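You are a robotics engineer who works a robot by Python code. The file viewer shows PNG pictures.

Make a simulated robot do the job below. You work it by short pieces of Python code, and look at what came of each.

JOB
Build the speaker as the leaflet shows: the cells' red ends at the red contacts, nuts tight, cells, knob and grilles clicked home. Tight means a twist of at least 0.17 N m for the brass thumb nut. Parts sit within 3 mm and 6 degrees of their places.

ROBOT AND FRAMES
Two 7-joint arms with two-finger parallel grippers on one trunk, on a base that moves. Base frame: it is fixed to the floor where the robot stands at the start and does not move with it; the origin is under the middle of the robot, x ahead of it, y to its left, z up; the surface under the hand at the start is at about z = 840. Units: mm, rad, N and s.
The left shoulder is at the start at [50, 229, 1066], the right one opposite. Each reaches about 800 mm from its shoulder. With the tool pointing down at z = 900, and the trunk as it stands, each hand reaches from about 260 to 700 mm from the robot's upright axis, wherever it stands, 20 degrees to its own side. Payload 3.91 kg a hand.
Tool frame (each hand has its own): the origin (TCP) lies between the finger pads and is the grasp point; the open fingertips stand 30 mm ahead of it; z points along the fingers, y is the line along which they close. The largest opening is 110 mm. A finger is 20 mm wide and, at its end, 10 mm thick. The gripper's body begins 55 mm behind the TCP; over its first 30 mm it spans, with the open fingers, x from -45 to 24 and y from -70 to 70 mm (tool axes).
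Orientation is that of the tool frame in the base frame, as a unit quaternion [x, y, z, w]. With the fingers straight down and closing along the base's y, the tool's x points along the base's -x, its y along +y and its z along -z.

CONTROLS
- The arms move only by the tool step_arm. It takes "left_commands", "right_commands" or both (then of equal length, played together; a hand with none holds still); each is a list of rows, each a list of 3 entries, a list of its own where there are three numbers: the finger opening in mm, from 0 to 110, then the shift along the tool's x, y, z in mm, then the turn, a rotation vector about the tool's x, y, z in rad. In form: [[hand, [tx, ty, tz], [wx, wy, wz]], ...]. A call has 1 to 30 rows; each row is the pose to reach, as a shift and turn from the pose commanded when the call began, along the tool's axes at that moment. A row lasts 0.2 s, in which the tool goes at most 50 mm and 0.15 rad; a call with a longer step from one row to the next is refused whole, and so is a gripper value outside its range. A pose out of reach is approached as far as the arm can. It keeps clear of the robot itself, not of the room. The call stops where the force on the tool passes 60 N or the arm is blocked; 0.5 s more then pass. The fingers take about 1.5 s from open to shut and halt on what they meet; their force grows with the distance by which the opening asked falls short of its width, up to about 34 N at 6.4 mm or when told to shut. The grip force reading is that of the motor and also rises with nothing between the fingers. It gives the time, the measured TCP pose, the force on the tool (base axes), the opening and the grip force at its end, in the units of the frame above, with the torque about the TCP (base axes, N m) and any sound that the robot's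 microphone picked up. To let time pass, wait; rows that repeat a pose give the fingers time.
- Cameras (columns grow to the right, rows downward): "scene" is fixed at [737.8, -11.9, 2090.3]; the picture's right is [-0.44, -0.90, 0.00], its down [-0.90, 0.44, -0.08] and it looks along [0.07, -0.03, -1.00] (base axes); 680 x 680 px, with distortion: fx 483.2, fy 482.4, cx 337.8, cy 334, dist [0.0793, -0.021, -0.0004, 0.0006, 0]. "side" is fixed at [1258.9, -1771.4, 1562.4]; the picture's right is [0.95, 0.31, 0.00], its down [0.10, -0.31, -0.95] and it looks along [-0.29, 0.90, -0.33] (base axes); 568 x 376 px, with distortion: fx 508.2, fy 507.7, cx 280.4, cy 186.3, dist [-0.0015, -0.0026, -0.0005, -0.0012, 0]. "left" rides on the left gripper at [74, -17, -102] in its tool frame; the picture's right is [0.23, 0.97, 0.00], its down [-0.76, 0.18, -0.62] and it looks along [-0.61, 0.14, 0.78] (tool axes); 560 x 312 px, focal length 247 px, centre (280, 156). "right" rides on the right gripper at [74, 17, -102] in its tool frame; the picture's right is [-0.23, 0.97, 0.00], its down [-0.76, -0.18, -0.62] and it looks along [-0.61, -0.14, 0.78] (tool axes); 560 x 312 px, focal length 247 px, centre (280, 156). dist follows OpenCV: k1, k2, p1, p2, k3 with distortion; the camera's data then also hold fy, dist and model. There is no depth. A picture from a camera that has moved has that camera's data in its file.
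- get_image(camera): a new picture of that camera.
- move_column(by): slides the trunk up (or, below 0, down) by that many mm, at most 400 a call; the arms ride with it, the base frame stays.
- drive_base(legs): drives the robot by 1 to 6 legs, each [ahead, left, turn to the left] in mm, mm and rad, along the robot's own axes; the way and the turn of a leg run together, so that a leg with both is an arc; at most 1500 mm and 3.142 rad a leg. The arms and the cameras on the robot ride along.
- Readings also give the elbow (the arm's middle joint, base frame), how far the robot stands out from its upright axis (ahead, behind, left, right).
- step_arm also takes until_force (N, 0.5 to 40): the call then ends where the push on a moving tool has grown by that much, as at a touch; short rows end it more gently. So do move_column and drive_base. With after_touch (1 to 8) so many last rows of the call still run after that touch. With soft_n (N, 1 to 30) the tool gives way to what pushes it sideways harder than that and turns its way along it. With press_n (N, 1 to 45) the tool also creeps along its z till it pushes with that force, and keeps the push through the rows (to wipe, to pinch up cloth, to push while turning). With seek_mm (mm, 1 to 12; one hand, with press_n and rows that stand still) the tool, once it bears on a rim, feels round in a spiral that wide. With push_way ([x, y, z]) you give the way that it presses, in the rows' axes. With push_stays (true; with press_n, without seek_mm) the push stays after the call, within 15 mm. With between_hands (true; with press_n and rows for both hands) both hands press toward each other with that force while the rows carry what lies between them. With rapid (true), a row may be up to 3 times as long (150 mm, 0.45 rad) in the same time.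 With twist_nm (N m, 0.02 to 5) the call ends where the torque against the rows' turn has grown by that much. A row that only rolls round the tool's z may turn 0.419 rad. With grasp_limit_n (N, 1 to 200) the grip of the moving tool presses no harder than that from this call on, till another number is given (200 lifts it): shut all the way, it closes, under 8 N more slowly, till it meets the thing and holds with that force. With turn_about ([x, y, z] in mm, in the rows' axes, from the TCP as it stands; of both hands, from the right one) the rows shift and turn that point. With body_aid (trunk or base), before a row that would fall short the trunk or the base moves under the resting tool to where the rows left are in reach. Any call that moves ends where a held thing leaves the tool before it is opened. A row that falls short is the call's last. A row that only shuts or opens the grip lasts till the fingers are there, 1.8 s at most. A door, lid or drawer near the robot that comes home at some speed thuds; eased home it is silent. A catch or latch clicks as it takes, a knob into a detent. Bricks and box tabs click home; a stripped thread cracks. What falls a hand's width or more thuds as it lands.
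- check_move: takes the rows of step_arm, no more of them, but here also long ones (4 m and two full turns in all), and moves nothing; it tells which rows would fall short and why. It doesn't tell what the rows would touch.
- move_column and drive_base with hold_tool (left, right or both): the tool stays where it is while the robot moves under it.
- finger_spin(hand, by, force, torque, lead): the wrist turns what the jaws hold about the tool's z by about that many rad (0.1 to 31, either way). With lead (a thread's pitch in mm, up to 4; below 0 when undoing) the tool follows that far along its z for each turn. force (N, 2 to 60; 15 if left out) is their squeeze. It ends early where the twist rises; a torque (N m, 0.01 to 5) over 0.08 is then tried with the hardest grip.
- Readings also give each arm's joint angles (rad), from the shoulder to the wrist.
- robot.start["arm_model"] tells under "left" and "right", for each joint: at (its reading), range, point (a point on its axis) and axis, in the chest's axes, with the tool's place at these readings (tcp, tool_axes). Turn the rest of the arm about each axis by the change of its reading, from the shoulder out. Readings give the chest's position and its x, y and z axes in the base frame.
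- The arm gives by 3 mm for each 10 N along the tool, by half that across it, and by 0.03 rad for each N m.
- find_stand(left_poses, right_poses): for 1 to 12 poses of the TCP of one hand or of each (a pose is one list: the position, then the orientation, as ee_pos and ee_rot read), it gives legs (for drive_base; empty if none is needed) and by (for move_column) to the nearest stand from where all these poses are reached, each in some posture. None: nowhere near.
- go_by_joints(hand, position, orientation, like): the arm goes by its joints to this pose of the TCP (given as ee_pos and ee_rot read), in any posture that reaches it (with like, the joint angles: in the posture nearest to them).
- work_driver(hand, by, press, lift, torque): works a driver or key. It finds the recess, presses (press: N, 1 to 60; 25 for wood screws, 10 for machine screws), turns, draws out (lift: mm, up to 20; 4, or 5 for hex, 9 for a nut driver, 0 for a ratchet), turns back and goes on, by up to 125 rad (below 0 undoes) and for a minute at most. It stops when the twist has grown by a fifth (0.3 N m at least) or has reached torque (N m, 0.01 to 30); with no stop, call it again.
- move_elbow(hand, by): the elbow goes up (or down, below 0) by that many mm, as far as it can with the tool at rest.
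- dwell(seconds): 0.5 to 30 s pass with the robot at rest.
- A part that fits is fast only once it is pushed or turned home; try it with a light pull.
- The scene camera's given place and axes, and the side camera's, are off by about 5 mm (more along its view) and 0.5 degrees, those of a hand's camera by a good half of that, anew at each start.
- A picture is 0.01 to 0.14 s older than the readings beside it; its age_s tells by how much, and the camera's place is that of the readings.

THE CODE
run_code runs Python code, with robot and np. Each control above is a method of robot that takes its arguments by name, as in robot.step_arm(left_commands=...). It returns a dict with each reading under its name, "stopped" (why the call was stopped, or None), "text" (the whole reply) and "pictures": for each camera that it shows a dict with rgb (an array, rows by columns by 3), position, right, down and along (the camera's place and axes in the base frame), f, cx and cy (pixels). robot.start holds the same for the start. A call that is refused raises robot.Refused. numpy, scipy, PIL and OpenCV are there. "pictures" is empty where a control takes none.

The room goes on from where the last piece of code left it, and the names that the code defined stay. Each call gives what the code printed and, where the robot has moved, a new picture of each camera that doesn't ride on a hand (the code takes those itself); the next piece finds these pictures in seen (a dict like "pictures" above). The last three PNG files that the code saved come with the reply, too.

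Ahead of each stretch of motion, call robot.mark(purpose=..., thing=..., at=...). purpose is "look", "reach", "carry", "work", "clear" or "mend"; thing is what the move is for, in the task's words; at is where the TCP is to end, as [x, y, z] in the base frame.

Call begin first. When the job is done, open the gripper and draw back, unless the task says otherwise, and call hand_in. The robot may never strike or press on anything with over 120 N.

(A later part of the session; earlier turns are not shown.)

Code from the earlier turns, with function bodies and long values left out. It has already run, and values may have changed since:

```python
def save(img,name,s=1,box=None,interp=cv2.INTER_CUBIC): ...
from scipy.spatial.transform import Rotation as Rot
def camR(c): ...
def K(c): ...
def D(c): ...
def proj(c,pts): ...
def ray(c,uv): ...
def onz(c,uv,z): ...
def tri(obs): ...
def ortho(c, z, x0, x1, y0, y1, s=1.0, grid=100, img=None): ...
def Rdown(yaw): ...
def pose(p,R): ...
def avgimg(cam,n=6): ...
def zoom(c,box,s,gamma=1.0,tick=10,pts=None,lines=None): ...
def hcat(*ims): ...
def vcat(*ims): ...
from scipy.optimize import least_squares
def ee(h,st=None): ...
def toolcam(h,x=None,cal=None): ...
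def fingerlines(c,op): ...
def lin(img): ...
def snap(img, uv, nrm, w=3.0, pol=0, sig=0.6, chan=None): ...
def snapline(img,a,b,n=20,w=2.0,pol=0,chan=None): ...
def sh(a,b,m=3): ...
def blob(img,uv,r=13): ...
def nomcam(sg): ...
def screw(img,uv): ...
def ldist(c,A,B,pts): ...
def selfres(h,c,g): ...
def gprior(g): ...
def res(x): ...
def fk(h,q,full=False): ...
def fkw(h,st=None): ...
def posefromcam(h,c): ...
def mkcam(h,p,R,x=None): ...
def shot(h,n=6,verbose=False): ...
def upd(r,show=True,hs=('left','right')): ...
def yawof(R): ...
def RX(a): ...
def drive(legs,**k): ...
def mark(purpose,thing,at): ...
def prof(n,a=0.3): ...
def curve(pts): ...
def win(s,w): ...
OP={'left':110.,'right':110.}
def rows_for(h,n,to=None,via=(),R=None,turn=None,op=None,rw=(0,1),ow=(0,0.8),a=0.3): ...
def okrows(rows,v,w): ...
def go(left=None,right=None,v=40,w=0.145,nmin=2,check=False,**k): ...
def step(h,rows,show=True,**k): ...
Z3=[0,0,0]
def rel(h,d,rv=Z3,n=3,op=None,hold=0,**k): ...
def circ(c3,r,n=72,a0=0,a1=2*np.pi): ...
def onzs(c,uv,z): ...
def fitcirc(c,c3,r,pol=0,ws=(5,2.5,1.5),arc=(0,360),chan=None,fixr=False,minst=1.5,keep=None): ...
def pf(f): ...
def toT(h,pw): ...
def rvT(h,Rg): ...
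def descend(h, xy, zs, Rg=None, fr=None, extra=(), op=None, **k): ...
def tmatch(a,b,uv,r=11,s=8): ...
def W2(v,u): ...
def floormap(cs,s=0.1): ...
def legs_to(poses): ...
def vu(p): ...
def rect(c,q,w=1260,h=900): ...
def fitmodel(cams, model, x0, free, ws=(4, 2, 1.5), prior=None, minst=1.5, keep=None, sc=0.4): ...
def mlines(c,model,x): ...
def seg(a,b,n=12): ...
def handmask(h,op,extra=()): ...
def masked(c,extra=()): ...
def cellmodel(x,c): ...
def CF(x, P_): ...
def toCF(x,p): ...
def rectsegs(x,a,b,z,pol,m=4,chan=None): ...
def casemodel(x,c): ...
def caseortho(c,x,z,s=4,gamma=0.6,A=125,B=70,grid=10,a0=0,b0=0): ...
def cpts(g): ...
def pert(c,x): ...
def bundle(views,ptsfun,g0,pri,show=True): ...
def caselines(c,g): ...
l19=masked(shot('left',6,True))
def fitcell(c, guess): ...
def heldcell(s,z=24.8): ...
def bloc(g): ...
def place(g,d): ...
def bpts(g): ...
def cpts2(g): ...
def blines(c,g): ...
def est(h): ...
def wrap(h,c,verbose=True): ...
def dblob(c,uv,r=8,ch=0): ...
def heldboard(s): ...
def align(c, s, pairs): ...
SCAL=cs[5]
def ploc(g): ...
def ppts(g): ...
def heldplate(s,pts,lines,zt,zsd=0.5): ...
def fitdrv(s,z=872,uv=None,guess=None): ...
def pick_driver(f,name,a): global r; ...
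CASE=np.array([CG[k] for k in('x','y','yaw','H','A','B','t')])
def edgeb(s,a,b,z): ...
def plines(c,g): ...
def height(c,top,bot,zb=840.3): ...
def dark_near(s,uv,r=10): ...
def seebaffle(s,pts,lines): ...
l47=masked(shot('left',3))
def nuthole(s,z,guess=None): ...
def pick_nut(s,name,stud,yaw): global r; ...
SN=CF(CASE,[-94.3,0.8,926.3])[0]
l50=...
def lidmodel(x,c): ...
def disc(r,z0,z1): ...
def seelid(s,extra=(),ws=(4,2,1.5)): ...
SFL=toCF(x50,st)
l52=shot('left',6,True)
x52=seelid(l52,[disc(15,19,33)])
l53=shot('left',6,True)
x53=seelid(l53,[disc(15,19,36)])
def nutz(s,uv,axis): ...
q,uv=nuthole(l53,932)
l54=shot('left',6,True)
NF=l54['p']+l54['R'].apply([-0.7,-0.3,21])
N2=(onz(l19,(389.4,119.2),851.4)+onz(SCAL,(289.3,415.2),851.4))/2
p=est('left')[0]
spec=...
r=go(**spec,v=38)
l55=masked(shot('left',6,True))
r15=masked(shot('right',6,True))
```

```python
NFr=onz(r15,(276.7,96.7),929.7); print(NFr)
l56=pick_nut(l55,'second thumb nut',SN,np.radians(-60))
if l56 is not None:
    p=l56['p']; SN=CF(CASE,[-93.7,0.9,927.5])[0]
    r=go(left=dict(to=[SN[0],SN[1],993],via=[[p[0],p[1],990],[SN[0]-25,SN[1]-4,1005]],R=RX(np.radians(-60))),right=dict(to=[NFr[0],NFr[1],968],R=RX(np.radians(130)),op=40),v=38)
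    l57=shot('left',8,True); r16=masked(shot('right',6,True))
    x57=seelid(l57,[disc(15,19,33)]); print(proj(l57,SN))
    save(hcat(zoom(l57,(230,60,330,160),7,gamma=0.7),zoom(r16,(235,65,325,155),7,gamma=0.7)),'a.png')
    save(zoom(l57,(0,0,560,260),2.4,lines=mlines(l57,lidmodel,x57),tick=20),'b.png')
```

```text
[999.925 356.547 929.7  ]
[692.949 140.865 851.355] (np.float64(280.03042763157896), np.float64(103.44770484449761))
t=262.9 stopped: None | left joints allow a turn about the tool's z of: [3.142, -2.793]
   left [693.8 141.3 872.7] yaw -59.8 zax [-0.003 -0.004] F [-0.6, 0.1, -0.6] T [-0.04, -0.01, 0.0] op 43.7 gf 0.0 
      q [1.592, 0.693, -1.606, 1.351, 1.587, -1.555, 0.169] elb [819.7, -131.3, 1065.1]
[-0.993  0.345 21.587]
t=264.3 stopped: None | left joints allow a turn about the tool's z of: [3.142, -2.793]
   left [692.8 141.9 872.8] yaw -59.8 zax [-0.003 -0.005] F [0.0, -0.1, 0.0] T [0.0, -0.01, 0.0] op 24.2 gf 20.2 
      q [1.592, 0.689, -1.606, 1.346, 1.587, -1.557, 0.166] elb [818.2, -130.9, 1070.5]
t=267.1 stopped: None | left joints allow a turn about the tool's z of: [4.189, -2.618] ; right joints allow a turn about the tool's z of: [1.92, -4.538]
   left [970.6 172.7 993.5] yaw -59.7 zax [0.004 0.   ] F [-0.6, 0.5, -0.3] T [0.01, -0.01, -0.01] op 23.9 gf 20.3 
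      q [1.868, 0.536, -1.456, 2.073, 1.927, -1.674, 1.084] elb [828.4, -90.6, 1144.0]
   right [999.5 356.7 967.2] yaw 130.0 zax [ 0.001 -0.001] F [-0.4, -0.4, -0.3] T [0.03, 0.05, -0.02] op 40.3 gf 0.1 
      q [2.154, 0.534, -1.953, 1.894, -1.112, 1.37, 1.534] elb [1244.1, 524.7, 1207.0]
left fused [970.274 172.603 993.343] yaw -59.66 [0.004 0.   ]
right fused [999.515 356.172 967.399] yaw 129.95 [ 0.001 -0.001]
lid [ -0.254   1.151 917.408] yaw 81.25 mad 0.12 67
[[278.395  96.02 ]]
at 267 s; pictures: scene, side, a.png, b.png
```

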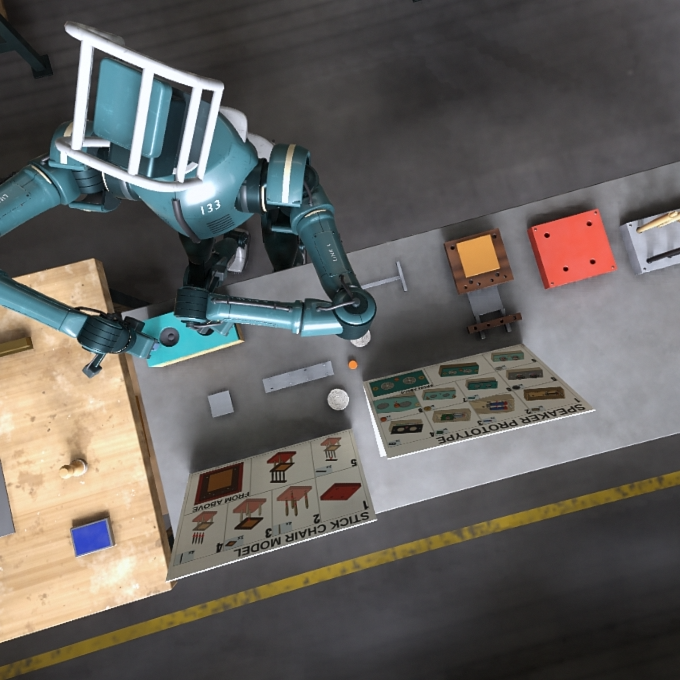

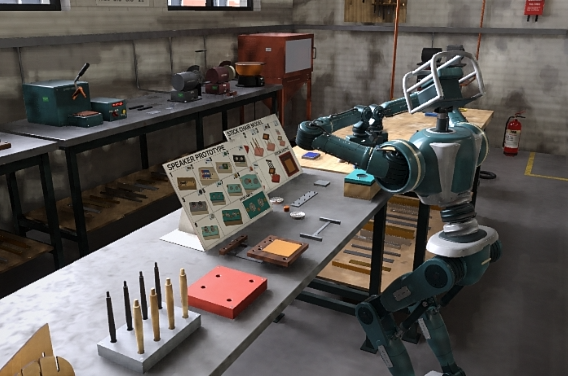

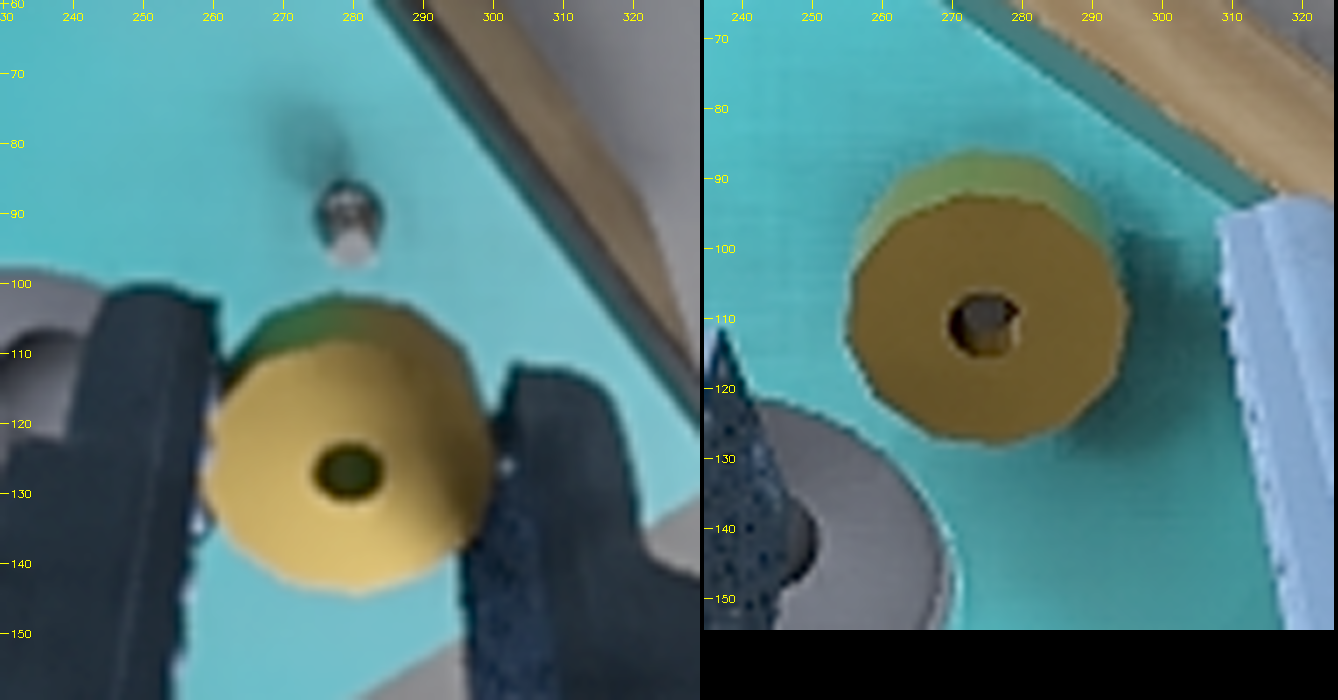

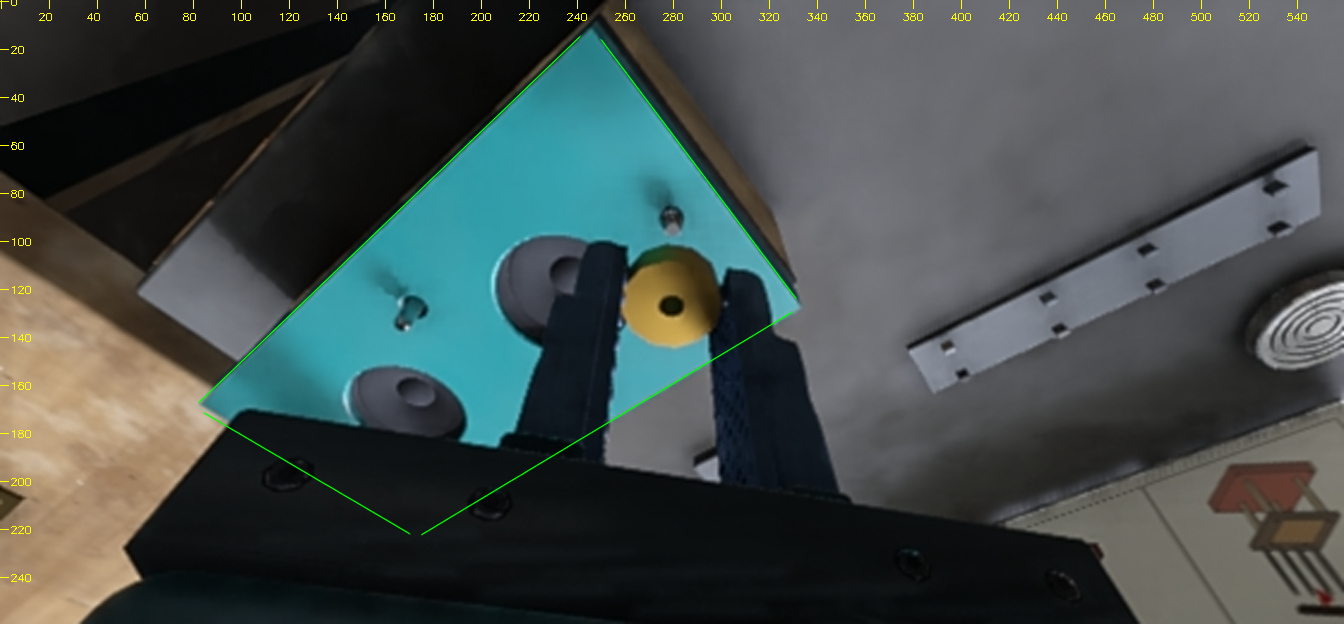

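```python
def lidmodel6(x,c):
    out=[]; Rt=Rot.from_rotvec(x[4]*np.r_[np.sin(x[2]),-np.cos(x[2]),0]+x[5]*np.r_[np.cos(x[2]),np.sin(x[2]),0]); o=np.array([x[0],x[1],x[3]])
    for Pw,pol,ch in rectsegs(x,110.15,55,x[3],0,chan=(-0.5,1,0)): out.append((o+Rt.apply(Pw-o),pol,ch))
    return out
for nme,s in (('l47',l47),('l50',l50),('l53',l53),('l57',l57),('r15',r15),('r16',r16)):
    masked(s,[disc(15,19,36)] if nme[0]=='l' and nme!='l47' else [])
    x,mad,n=fitmodel([s],lidmodel6,[*x57[:3],916.5,0,0],range(6),ws=(4,2,1.2),minst=4)
    print(nme,toCF(CASE,[x[0],x[1],x[3]]),'yaw %.2f  pitch %.4f roll %.4f'%(np.degrees(x[2]),x[4],x[5]),round(mad,2),n)
print(height(l47,(106.3,102.7),(114.5,93),916),height(l47,(421,163.3),(412,153),916),height(l50,(279.5,98.8),(278.9,92.3),916),height(l57,(279.8,95),(279.3,90),916))
save(hcat(zoom(l50,(265,80,295,110),14,tick=5),zoom(l57,(265,78,295,108),14,tick=5),zoom(l57,(300,85,340,135),9,gamma=0.6)),'a.png')
D3,_=avgimg('side',6); save(zoom(D3,(330,150,400,210),14,gamma=0.7),'b.png')
```

```text
l47 [ -0.196   0.157 916.106] yaw 81.17  pitch 0.0025 roll 0.0004 0.06 89
l50 [  1.129   0.819 917.132] yaw 81.30  pitch -0.0028 roll 0.0051 0.06 46
l53 [ -0.329   1.174 913.649] yaw 81.45  pitch 0.0444 roll -0.0165 0.06 52
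l57 [ -0.273   0.985 917.104] yaw 81.29  pitch -0.0110 roll -0.0048 0.06 66
r15 [ -1.259   2.259 917.213] yaw 81.31  pitch -0.0055 roll -0.0004 0.05 73
r16 [ -2.116   1.399 917.322] yaw 81.30  pitch -0.0139 roll -0.0026 0.07 57
(np.float64(9.914272421787246), array([-1.497, -1.849])) (np.float64(11.657976448970885), array([-1.375,  0.933])) (np.float64(11.308756932382153), array([-0.653, -0.005])) (np.float64(9.042271825718444), array([-0.563, -0.007]))
at 267 s; pictures: a.png, b.png
```

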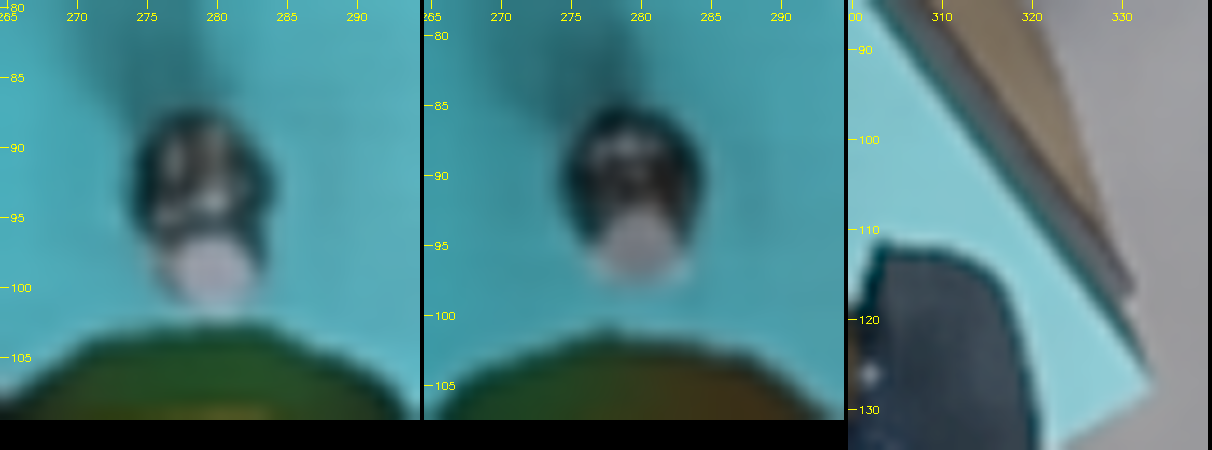

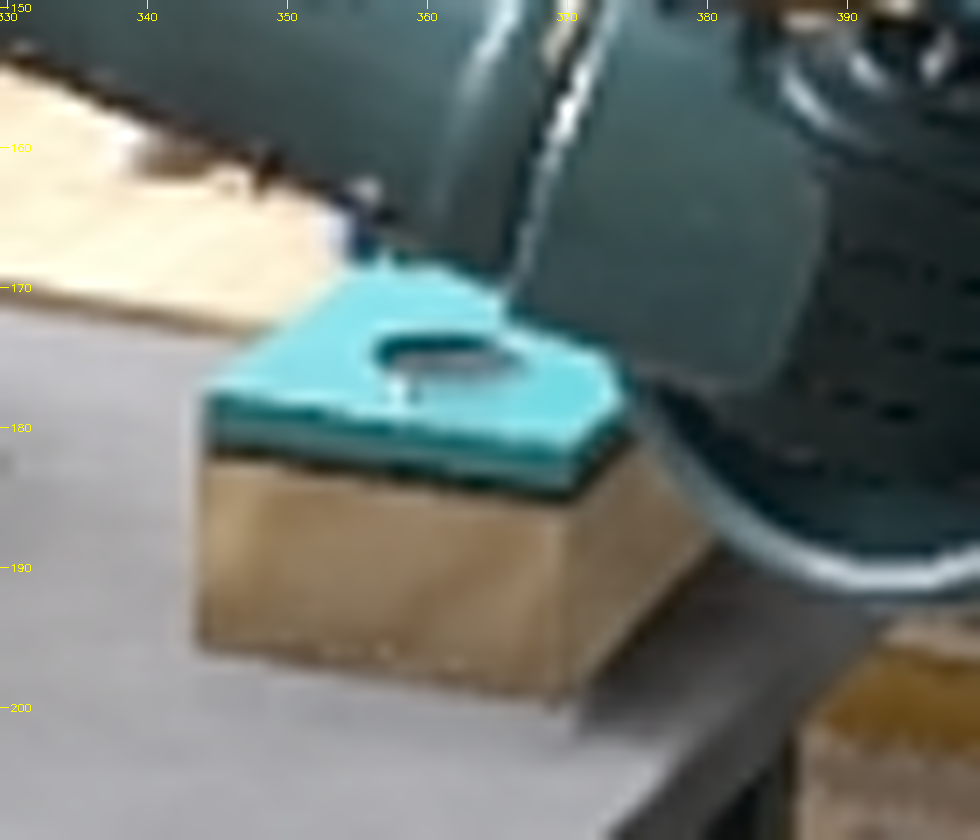

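```python
st=onz(l57,(279.8,95.1),927.7); SNL=toCF(x57,st); print(st,SNL)
nut=toT('left',onz(l57,(279.5,127),l57['p'][2]-21.2)); print('nut',nut)
xy,Rg=align(l57,l57,[(np.r_[nut[:2],31],st)])
r=descend('left',xy,[989,981,971,964.5,961.5],Rg,until_force=2.5)
l58=shot('left',6,True); x58=seelid(l58,[disc(15,19,33)])
d=toT('left',CF(x58,SNL)[0]); print('stud in tool',d); d=d[:2]-nut[:2]
if r['stopped'] is None and np.linalg.norm(d)<2:
    r=step('left',[[14,(d[0],d[1],z),Z3] for z in (0.3,1,2,3,4,5,6,7,8,9,10,11)],until_force=3)
    l59=shot('left',6,True); x59=seelid(l59,[disc(15,19,33)]); print('stud in tool',toT('left',CF(x59,SNL)[0]))
    save(zoom(l59,(230,70,330,170),7,gamma=0.7),'a.png')
```

```text
[970.117 172.076 927.7  ] [-94.77   -0.057 927.7  ]
nut [ 0.431  0.438 21.199]
align: shift [0.003 0.066] dyaw 0.00 resid [[0.0, 0.0]]
t=268.8 stopped: None | left joints allow a turn about the tool's z of: [4.014, -2.618]
   left [969.5 173.5 962.4] yaw -59.7 zax [0.004 0.001] F [-0.6, -0.8, -0.1] T [-0.01, 0.0, 0.01] op 23.9 gf 19.9 
      q [1.808, 0.543, -1.499, 2.108, 1.848, -1.628, 1.094] elb [826.6, -86.6, 1129.3]
left fused [969.52  173.382 962.046] yaw -59.69 [0.004 0.001]
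lid [  0.295   0.368 917.602] yaw 81.30 mad 0.11 42
stud in tool [ 0.503  0.49  34.345]
t=271.4 stopped: stopped in row 10 (left hand): the force on the tool changed by as much as was asked; the commanded pose now lies on the row's line, as far along as the tool got | left joints allow a turn about the tool's z of: [4.014, -1.92] ; stopped in row 10 (left hand): the force on the tool changed by as much as was asked; the commanded pose now lies on the row's line, as far along as the tool got
   left [969.1 172.7 954.1] yaw -59.7 zax [ 0.004 -0.   ] F [-0.1, 0.6, 0.6] T [-0.01, -0.03, 0.01] op 23.9 gf 19.9 
      q [1.794, 0.546, -1.511, 2.117, 1.829, -1.618, 1.096] elb [822.9, -89.0, 1123.9]
left fused [968.803 172.93  954.52 ] yaw -59.72 [0.004 0.001]
lid [ -0.159   0.436 917.7  ] yaw 81.28 mad 0.11 35
stud in tool [ 0.87  -0.147 26.822]
at 271 s; pictures: scene, side, a.png
```

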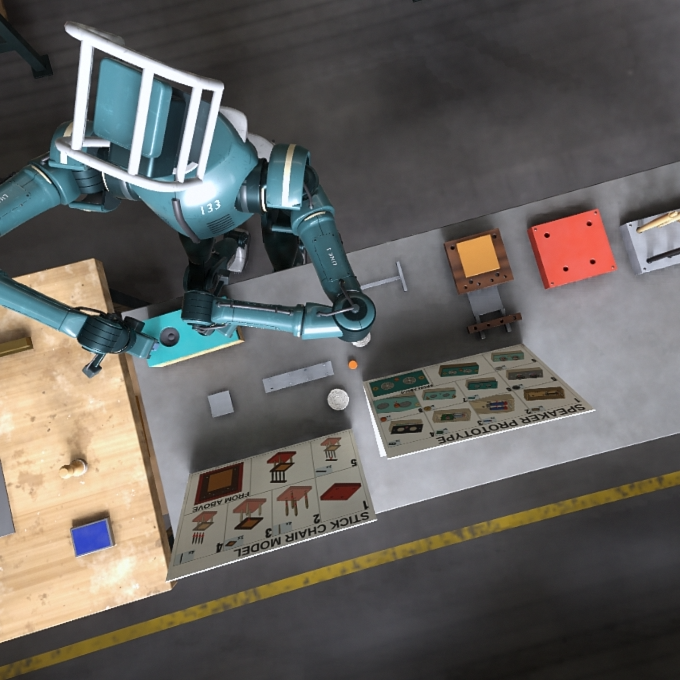

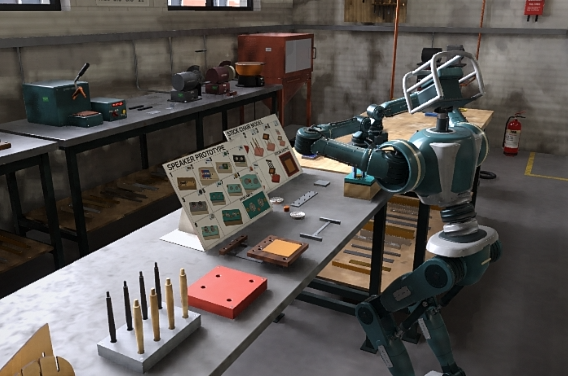

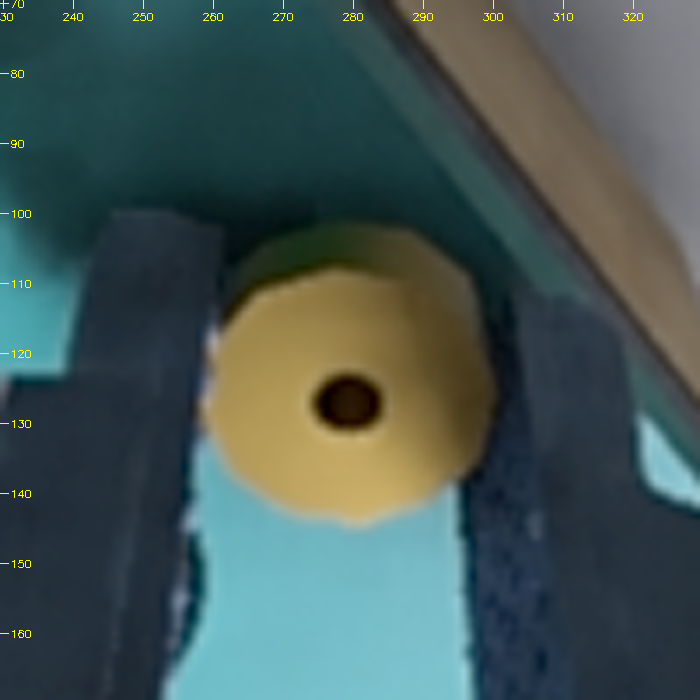

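```python
def nutpoly(s,z,uv):
    c3=onz(s,uv,z); a0=yawof(s['R'])+np.pi
    def model(x,c):
        out=[]
        for k in range(12):
            a=x[2]+k*np.pi/6
            if np.cos(a-a0)<-0.2: continue
            n=np.array([np.cos(a),np.sin(a),0]); t=np.array([-n[1],n[0],0]); m=np.array([x[0],x[1],z])+x[3]*n
            out.append((seg(m-2.6*t,m+2.6*t,7),0,(1,0,-1)))
        return out
    best=min((fitmodel([s],model,[c3[0],c3[1],ph,12.2],range(4),ws=(2,1.2)) for ph in np.radians([0,7.5,15,22.5])),key=lambda t:t[1])
    return best
r17=masked(shot('right',6,True))
x,mad,n=nutpoly(r17,929.7,(274.8,110.8)); print(x,np.degrees(x[2])%30,mad,n,onz(r17,(274.8,110.8),929.7),tmatch(r16,r17,(275,110),r=22,s=4))
yaw=np.degrees(x[2])%30; yaw+=30*np.round((140-yaw)/30); print(yaw)
q=onz(r17,np.array([274.8,110.8])+tmatch(r16,r17,(275,110),r=22,s=4)[0],929.7)
mark('reach','thumb nut',[q[0],q[1],950.5])
r=descend('right',q,[964,959,954,951.5,950.5],RX(np.radians(yaw)),fr=[0.25,0.6,0.9,1],until_force=4)
r18=masked(shot('right',4,True))
x,mad,n=nutpoly(r18,929.7,proj(r18,[*r18['p'][:2],929.7])[0]); d=toT('right',[x[0],x[1],929.7]); print(d,np.degrees(x[2])%30,x[3],mad,n)
save(zoom(r18,(230,75,330,175),7,gamma=0.7),'a.png')
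```

```text
right fused [999.421 356.129 967.741] yaw 129.97 [-0.001 -0.002]
Traceback (most recent call last):
  File "code84", line 12, in nutpoly
    best=min((fitmodel([s],model,[c3[0],c3[1],ph,12.2],range(4),ws=(2,1.2)) for ph in np.radians([0,7.5,15,22.5])),key=lambda t:t[1])
  File "code84", line 12, in <genexpr>
    best=min((fitmodel([s],model,[c3[0],c3[1],ph,12.2],range(4),ws=(2,1.2)) for ph in np.radians([0,7.5,15,22.5])),key=lambda t:t[1])
              ~~~~~~~~^^^^^^^^^^^^^^^^^^^^^^^^^^^^^^^^^^^^^^^^^^^^^^^^^^^^^
  File "code29", line 22, in fitmodel
    f=least_squares(rs,x[free],loss='cauchy',f_scale=sc); x[free]=f.x
  File "code29", line 19, in rs
    out=[((proj(cams[ci],Ms[ci][j][0][ok])-q)*nr).sum(1) for ci,j,ok,q,nr in obs if ok.any()]
                         ~~~~~~^^^
IndexError: list index out of range
at 271 s; pictures: none, as the robot has not moved
```

```python
def nutpoly(s,z,uv):
    c3=onz(s,uv,z); a0=yawof(s['R'])+np.pi
    def model(x,c):
        out=[]
        for k in range(-3,4):
            a=x[2]+k*np.pi/6
            n=np.array([np.cos(a),np.sin(a),0]); t=np.array([-n[1],n[0],0]); m=np.array([x[0],x[1],z])+x[3]*n
            out.append((seg(m-2.8*t,m+2.8*t,7),0,(1,0,-1)))
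        return out
    return min((fitmodel([s],model,[c3[0],c3[1],a0+ph,12.2],range(4),ws=(2,1.2,1.2)) for ph in np.radians([-11,-4,4,11])),key=lambda t:t[1])
x,mad,n=nutpoly(r17,929.7,(274.8,110.8)); print(x,np.degrees(x[2])%30,mad,n,onz(r17,(274.8,110.8),929.7),tmatch(r16,r17,(275,110),r=22,s=4))
yaw=np.degrees(x[2])%30; yaw+=30*np.round((135-yaw)/30); print(yaw)
q=onz(r17,np.array([274.8,110.8])+tmatch(r16,r17,(275,110),r=22,s=4)[0],929.7)
mark('reach','thumb nut',[q[0],q[1],950.5])
r=descend('right',q,[964,959,954,951.5,950.5],RX(np.radians(yaw)),fr=[0.25,0.6,0.9,1],until_force=4)
r18=masked(shot('right',4,True))
x,mad,n=nutpoly(r18,929.7,proj(r18,[*r18['p'][:2],929.7])[0]); d=toT('right',[x[0],x[1],929.7]); print(d,np.degrees(x[2])%30,x[3],mad,n)
save(zoom(r18,(230,75,330,175),7,gamma=0.7),'a.png')
```

```text
[998.829 355.312   5.532  12.082] 16.948998846986967 0.06647627903390052 49 [998.657 355.858 929.7  ] (array([-0.25,  0.5 ]), 0.9832267165184021)
136.94899884698697
t=272.7 stopped: None | right joints allow a turn about the tool's z of: [1.92, -4.538]
   right [998.8 355.3 950.9] yaw 137.0 zax [ 0.    -0.002] F [0.6, -0.5, -0.1] T [-0.01, -0.02, 0.0] op 40.3 gf 0.1 
      q [2.112, 0.534, -1.953, 1.908, -1.155, 1.349, 1.433] elb [1238.6, 525.3, 1197.3]
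right fused [998.831 355.026 950.988] yaw 136.96 [ 0.001 -0.002]
[ 0.411  0.403 21.287] 18.05238056688256 12.136169477834159 0.07043583327191905 49
at 273 s; pictures: scene, side, a.png
```

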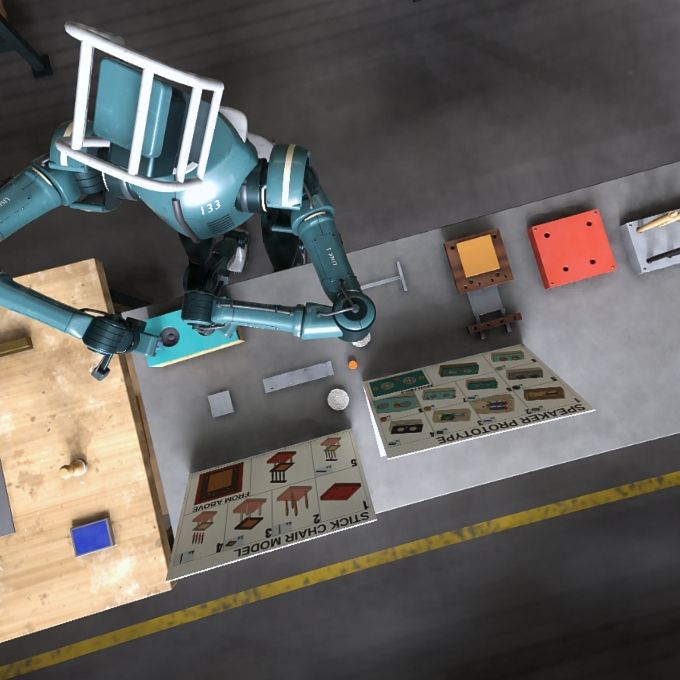

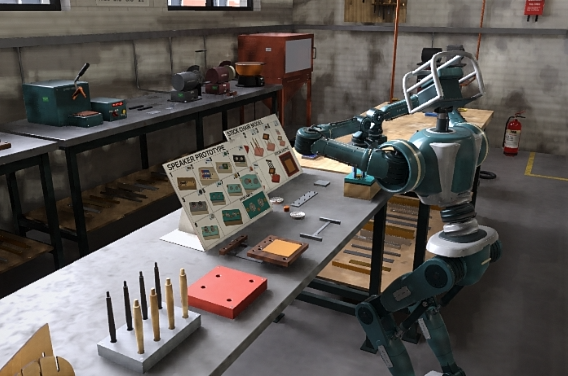

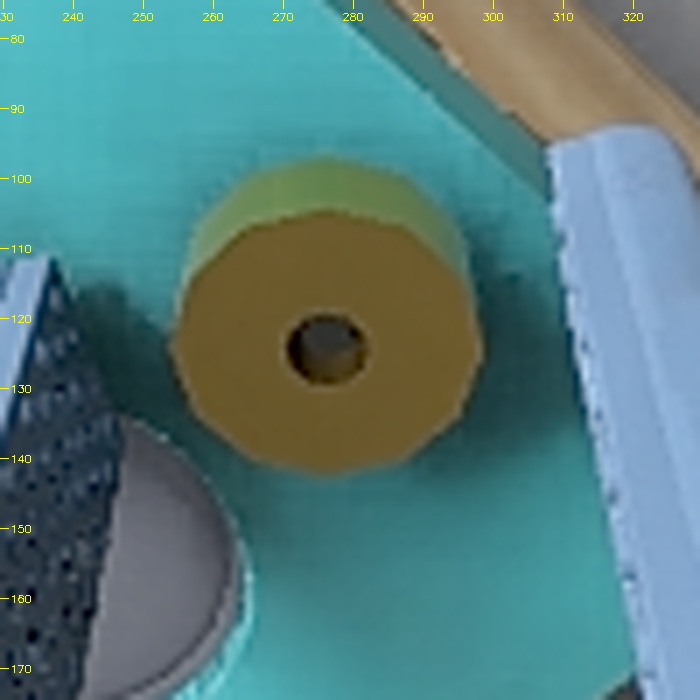

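```python
r=step('right',[[14,(0.3,0.4,0),Z3]],grasp_limit_n=20)
mark('work','second thumb nut',[969,172.8,950])
r=upd(robot.finger_spin(hand='left',by=31,force=12,torque=0.08,lead=1.0))
OP['left']=r['left_opening']
l60=masked(shot('left',6,True)); r19=masked(shot('right',6,True))
save(hcat(zoom(l60,(220,75,340,175),6,gamma=0.7),zoom(r19,(225,75,325,175),6,gamma=0.7)),'a.png')
save(vcat(l60['rgb'],r19['rgb']),'b.png',1.6)
```

```text
t=273.6 stopped: None | right joints allow a turn about the tool's z of: [1.92, -4.538]
   right [999.2 356.2 950.6] yaw 137.0 zax [ 0.    -0.002] F [-0.3, 0.4, 0.4] T [0.0, 0.01, -0.02] op 24.3 gf 17.8 
      q [2.112, 0.536, -1.955, 1.908, -1.155, 1.349, 1.431] elb [1240.2, 528.6, 1198.0]
t=334.1 stopped: the twist at the wrist rose to the torque asked for | fingers rolled: 23.265 ; strokes: 10 ; stopped: the twist at the wrist rose to the torque asked for
   left [968.9 171.  949.5] yaw -136.4 zax [0.009 0.003] F [-0.2, -1.0, 0.1] T [0.0, 0.01, 0.0] op 37.7 gf 0.1 
      q [1.384, 0.459, -1.105, 2.128, 1.634, -1.974, -0.183] elb [824.9, -63.2, 1016.8]
   right [999.2 356.2 950.5] yaw 137.0 zax [ 0.001 -0.002] F [-0.1, 1.4, 1.0] T [-0.03, -0.01, 0.0] op 24.3 gf 17.6 
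      q [2.112, 0.536, -1.955, 1.908, -1.155, 1.349, 1.431] elb [1240.2, 528.6, 1198.0]
left fused [969.371 171.304 949.832] yaw -136.39 [0.009 0.004]
right fused [999.593 355.87  950.818] yaw 136.99 [ 0.001 -0.002]
at 334 s; pictures: scene, side, a.png, b.png
```

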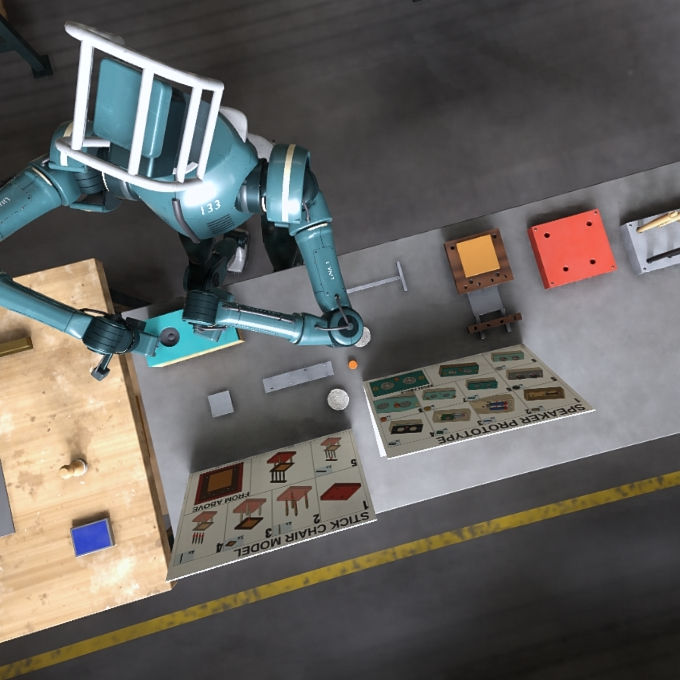

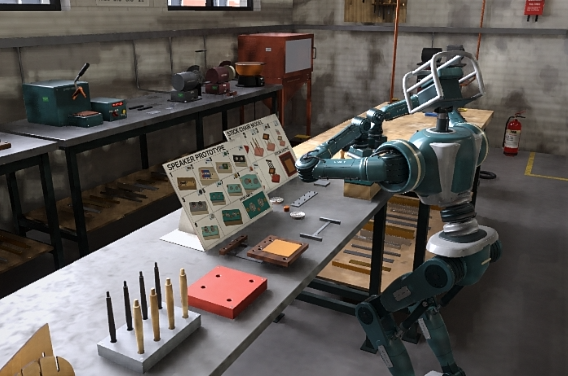

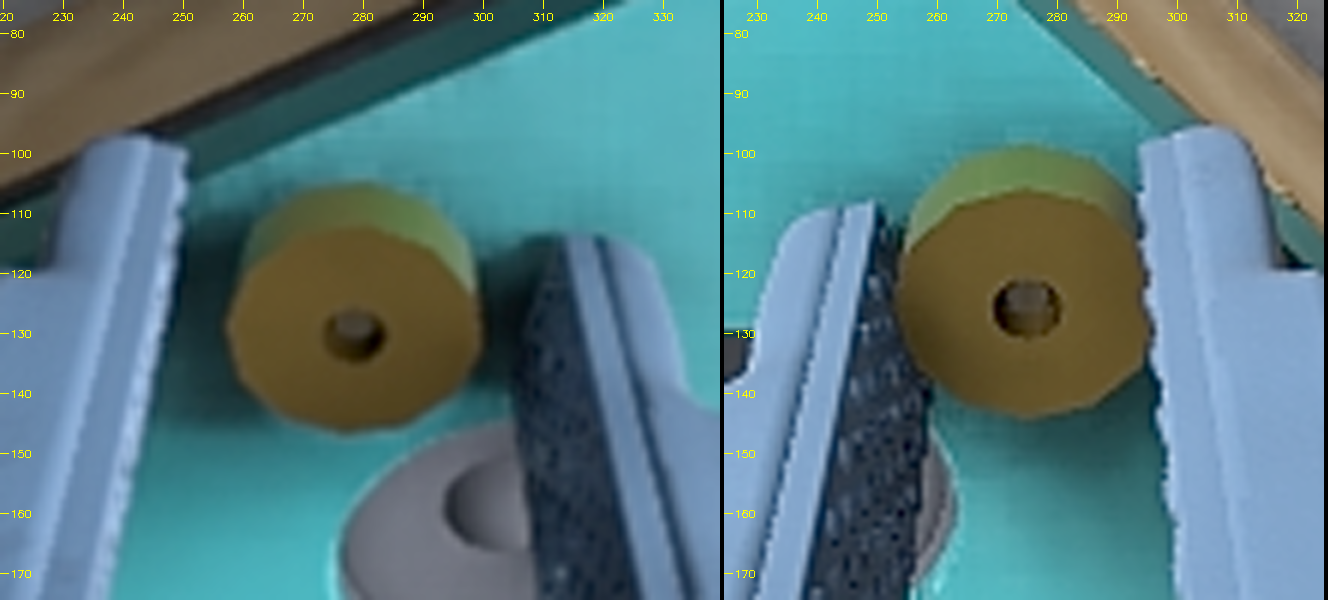

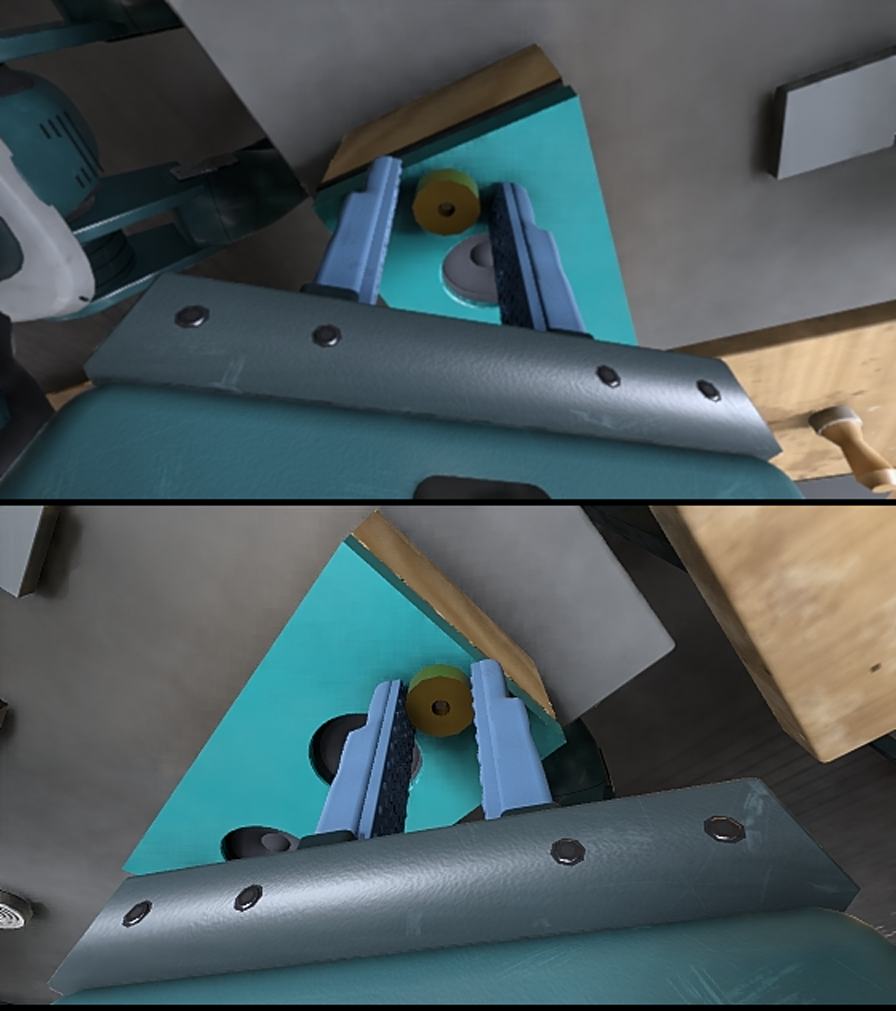

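```python
x,mad,n=nutpoly(l60,929.5,(278.7,130.3)); d=toT('left',[x[0],x[1],929.5]); dy=(np.degrees(x[2]-yawof(l60['R']))+15)%30-15; print(d,dy,x[3],mad,n)
r=step('left',[[14,(d[0]*0.7,d[1],0),(0,0,-np.radians(dy))]],grasp_limit_n=28)
mark('work','thumb nut',[999.3,356,950.5])
r=step('right',[[14,Z3,(0,0,0.035*i)] for i in range(1,25)],twist_nm=0.25,grasp_limit_n=28)
print('left',r['left_force'],r['left_ft_torque'],r['left_opening'],r['left_grip_force'])
r20=masked(shot('right',6,True))
save(hcat(zoom(r19,(225,75,325,175),6,gamma=0.7),zoom(r20,(225,75,325,175),6,gamma=0.7)),'a.png')
```

```text
[-1.378  0.276 20.345] -8.455926694246841 12.312241976286375 0.08025984344134494 49
t=335.1 stopped: None | left joints allow a turn about the tool's z of: [2.618, -3.316]
   left [970.2 172.  948.8] yaw -145.0 zax [0.009 0.   ] F [0.1, 0.6, -0.7] T [-0.03, 0.0, 0.02] op 23.3 gf 26.4 
      q [1.45, 0.483, -1.18, 2.126, 1.665, -1.904, -0.337] elb [823.0, -69.1, 1037.1]
t=338.6 stopped: stopped in row 12 (right hand): the torque grew by the amount asked; the commanded pose is now the measured one | right joints allow a turn about the tool's z of: [1.571, -4.887] ; stopped in row 12 (right hand): the torque grew by the amount asked; the commanded pose is now the measured one
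   right [998.6 356.  950.6] yaw 115.5 zax [-0.002 -0.003] F [0.4, -0.3, 0.1] T [0.04, 0.06, -0.11] op 22.3 gf 21.7 
      q [2.14, 0.524, -1.991, 1.908, -1.136, 1.319, 1.794] elb [1239.4, 526.9, 1207.2]
left [-0.4, -0.2, -0.1] [0.01, 0.03, 0.05] 23.3 26.2
right fused [998.751 355.59  950.949] yaw 115.51 [-0.001 -0.003]
at 339 s; pictures: scene, side, a.png
```

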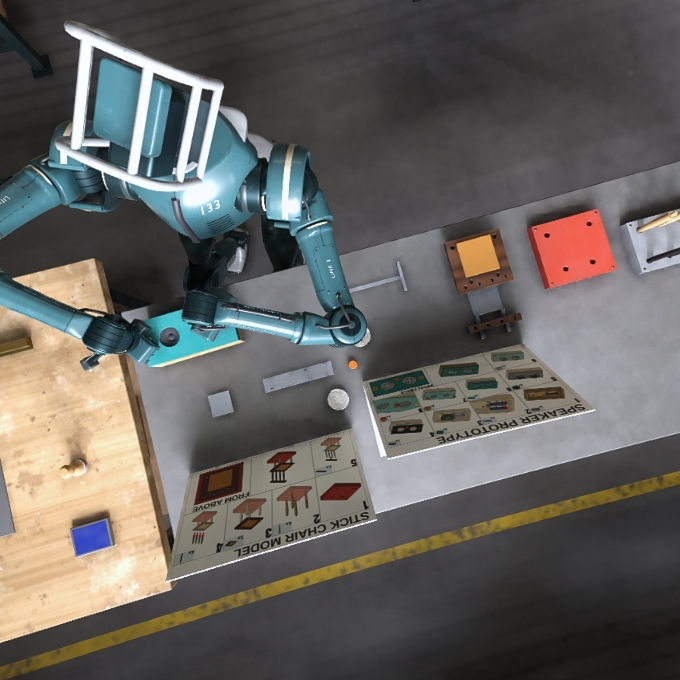

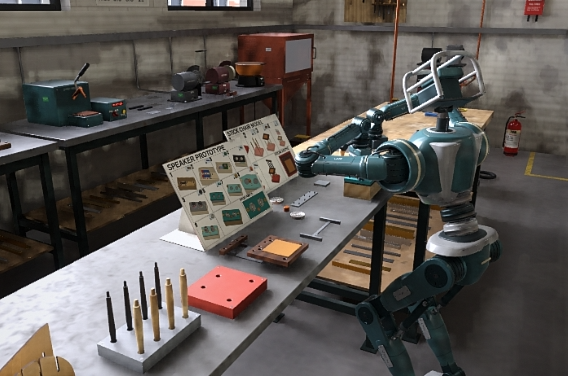

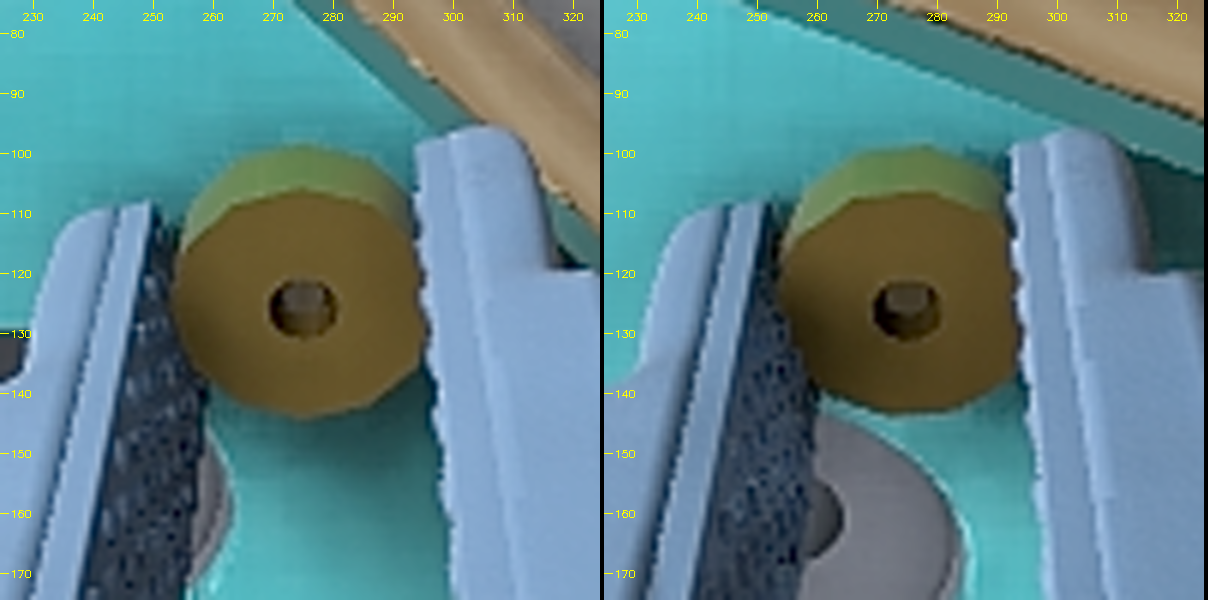

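```python
def phase(s,uv):
    x,mad,n=nutpoly(s,929.6,uv); return round(np.degrees(x[2])%30,1),round(mad,2),n
print(phase(r19,(275,126)),phase(r20,(275,126)))
r=step('right',[[14,Z3,(0,0,a)] for a in (0.02,0.04,0.06,0.06,0.06,0.06)])
print('left',r['left_force'],r['left_ft_torque'])
r21=masked(shot('right',4,True)); print(phase(r21,(275,126)))
```

```text
(np.float64(18.7), np.float64(0.04), 23) (np.float64(17.1), np.float64(0.05), 18)
t=340.2 stopped: None | right joints allow a turn about the tool's z of: [1.571, -4.887]
   right [999.  356.1 950.3] yaw 113.1 zax [-0.001 -0.002] F [0.2, 0.2, 0.6] T [0.03, 0.06, 0.28] op 22.5 gf 21.6 
      q [2.143, 0.524, -1.997, 1.909, -1.133, 1.316, 1.836] elb [1237.3, 522.9, 1204.5]
left [-0.2, -0.3, 0.7] [0.01, 0.02, 0.05]
right fused [998.947 355.698 950.846] yaw 112.98 [-0.001 -0.002]
(np.float64(17.3), np.float64(0.04), 19)
at 340 s; pictures: scene, side
```

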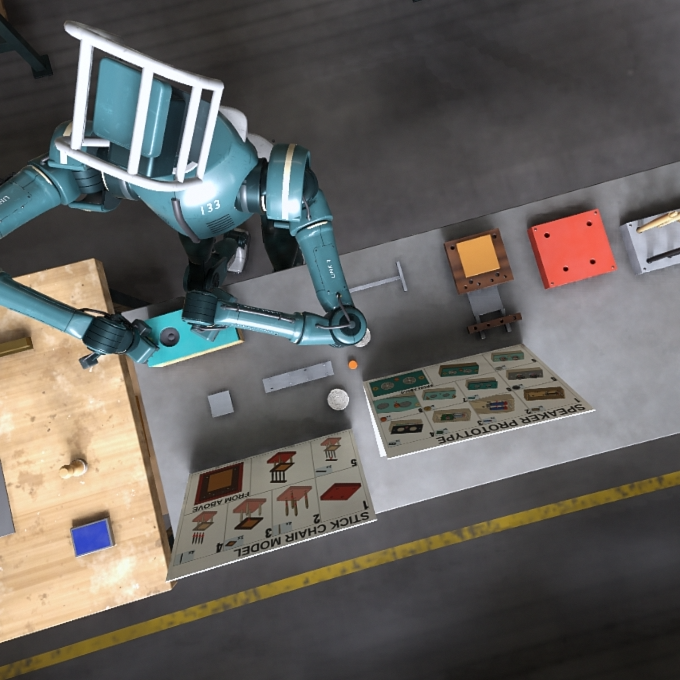

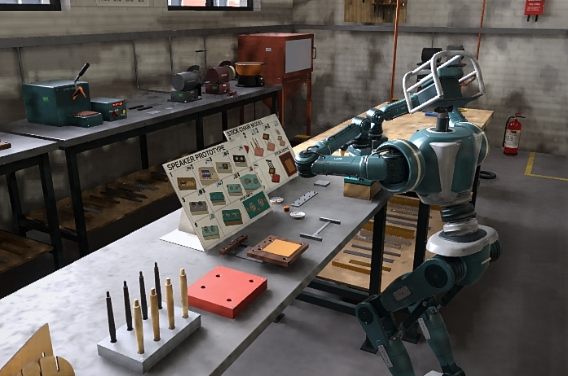

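```python
for nme,s,zt,uv in (('l50',l50,21.05,(279.1,128.1)),('l57',l57,21.5,(279.5,127)),('l52',l52,21.05,(279.1,128.5)),('l53',l53,21,(278.2,129.2)),('l54',l54,21,(278.3,130)),('l60',l60,21,(278.7,130.3))):
    s2=dict(s); s2.pop('mask',None)
    x,mad,n=nutpoly(s2,s['p'][2]-zt,uv); print(nme,'z',round(s['p'][2]-zt,1),'r %.2f'%x[3],round(mad,2),n)
mark('work','second thumb nut',[970,172,949])
rows={'right_commands':[[14,Z3,[0,0,-0.04]]]*2}
r=step('right',[[14,Z3,(0,0,-0.02)],[14,Z3,(0,0,-0.04)]])
l61=masked(shot('left',4)); print(phase(l61,(279,129)))
r=step('left',[[14,Z3,(0,0,a)] for a in (0.015,0.03,0.04,0.04,0.04,0.04)])
l62=masked(shot('left',4,True)); print(phase(l62,(279,129)),'right',r['right_force'],r['right_ft_torque'])
```

```text
l50 z 970.2 r 12.15 0.08 46
l57 z 971.8 r 12.09 0.09 49
l52 z 933.6 r 12.14 0.18 46
l53 z 933.0 r 12.24 0.06 49
l54 z 929.8 r 12.28 0.11 49
l60 z 928.8 r 12.37 0.1 49
t=341.1 stopped: None | right joints allow a turn about the tool's z of: [1.571, -4.887]
   right [998.8 355.9 950.3] yaw 114.4 zax [-0.001 -0.003] F [-0.9, 0.5, 0.2] T [0.01, -0.04, -0.11] op 22.6 gf 21.7 
      q [2.14, 0.524, -1.993, 1.908, -1.134, 1.318, 1.813] elb [1238.4, 522.5, 1205.7]
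(np.float64(7.8), np.float64(0.05), 19)
t=342.4 stopped: None | left joints allow a turn about the tool's z of: [2.618, -3.491]
   left [970.3 172.8 948.5] yaw -147.0 zax [0.009 0.001] F [0.4, -0.8, 0.9] T [-0.01, -0.05, 0.03] op 23.3 gf 26.3 
      q [1.548, 0.51, -1.265, 2.122, 1.719, -1.826, -0.382] elb [817.7, -77.8, 1059.3]
left fused [970.436 172.765 948.699] yaw -146.95 [0.009 0.002]
(np.float64(5.2), np.float64(0.07), 21) right [0.7, 0.4, 0.6] [0.05, -0.08, -0.07]
at 342 s; pictures: scene, side
```

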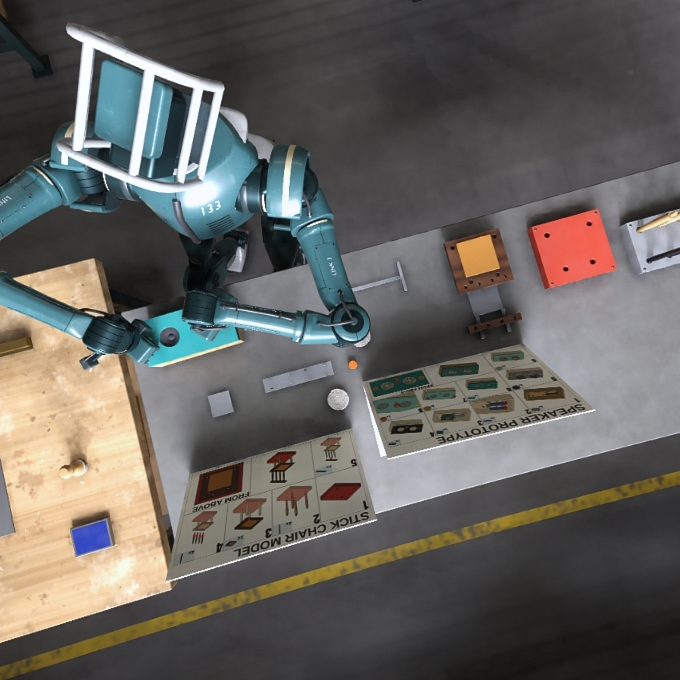

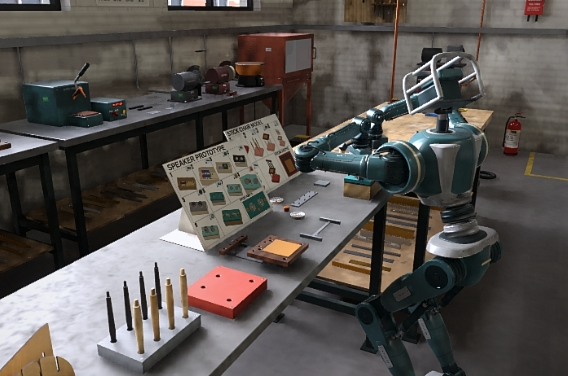

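```python
r=step('left',[[14,Z3,(0,0,0.04*i)] for i in range(1,26)],twist_nm=0.23,grasp_limit_n=200)
l63=masked(shot('left',6,True)); print(phase(l63,(279,129)),'right',r['right_force'],r['right_ft_torque'])
save(hcat(zoom(l62,(230,85,330,165),6,gamma=0.7),zoom(l63,(230,85,330,165),6,gamma=0.7)),'a.png')
```

```text
t=347.7 stopped: None | left joints allow a turn about the tool's z of: [1.571, -5.236]
   left [970.3 171.8 949.1] yaw 155.7 zax [ 0.007 -0.003] F [-1.1, -3.9, 0.0] T [0.03, 0.02, 0.09] op 23.1 gf 33.3 
      q [1.653, 0.532, -1.374, 2.122, 1.766, -1.735, -1.396] elb [820.3, -82.8, 1088.3]
left fused [970.803 172.029 949.151] yaw 155.74 [ 0.007 -0.003]
(np.float64(6.6), np.float64(0.05), 21) right [0.6, 1.7, 0.2] [0.03, -0.12, 0.01]
at 348 s; pictures: scene, side, a.png
```

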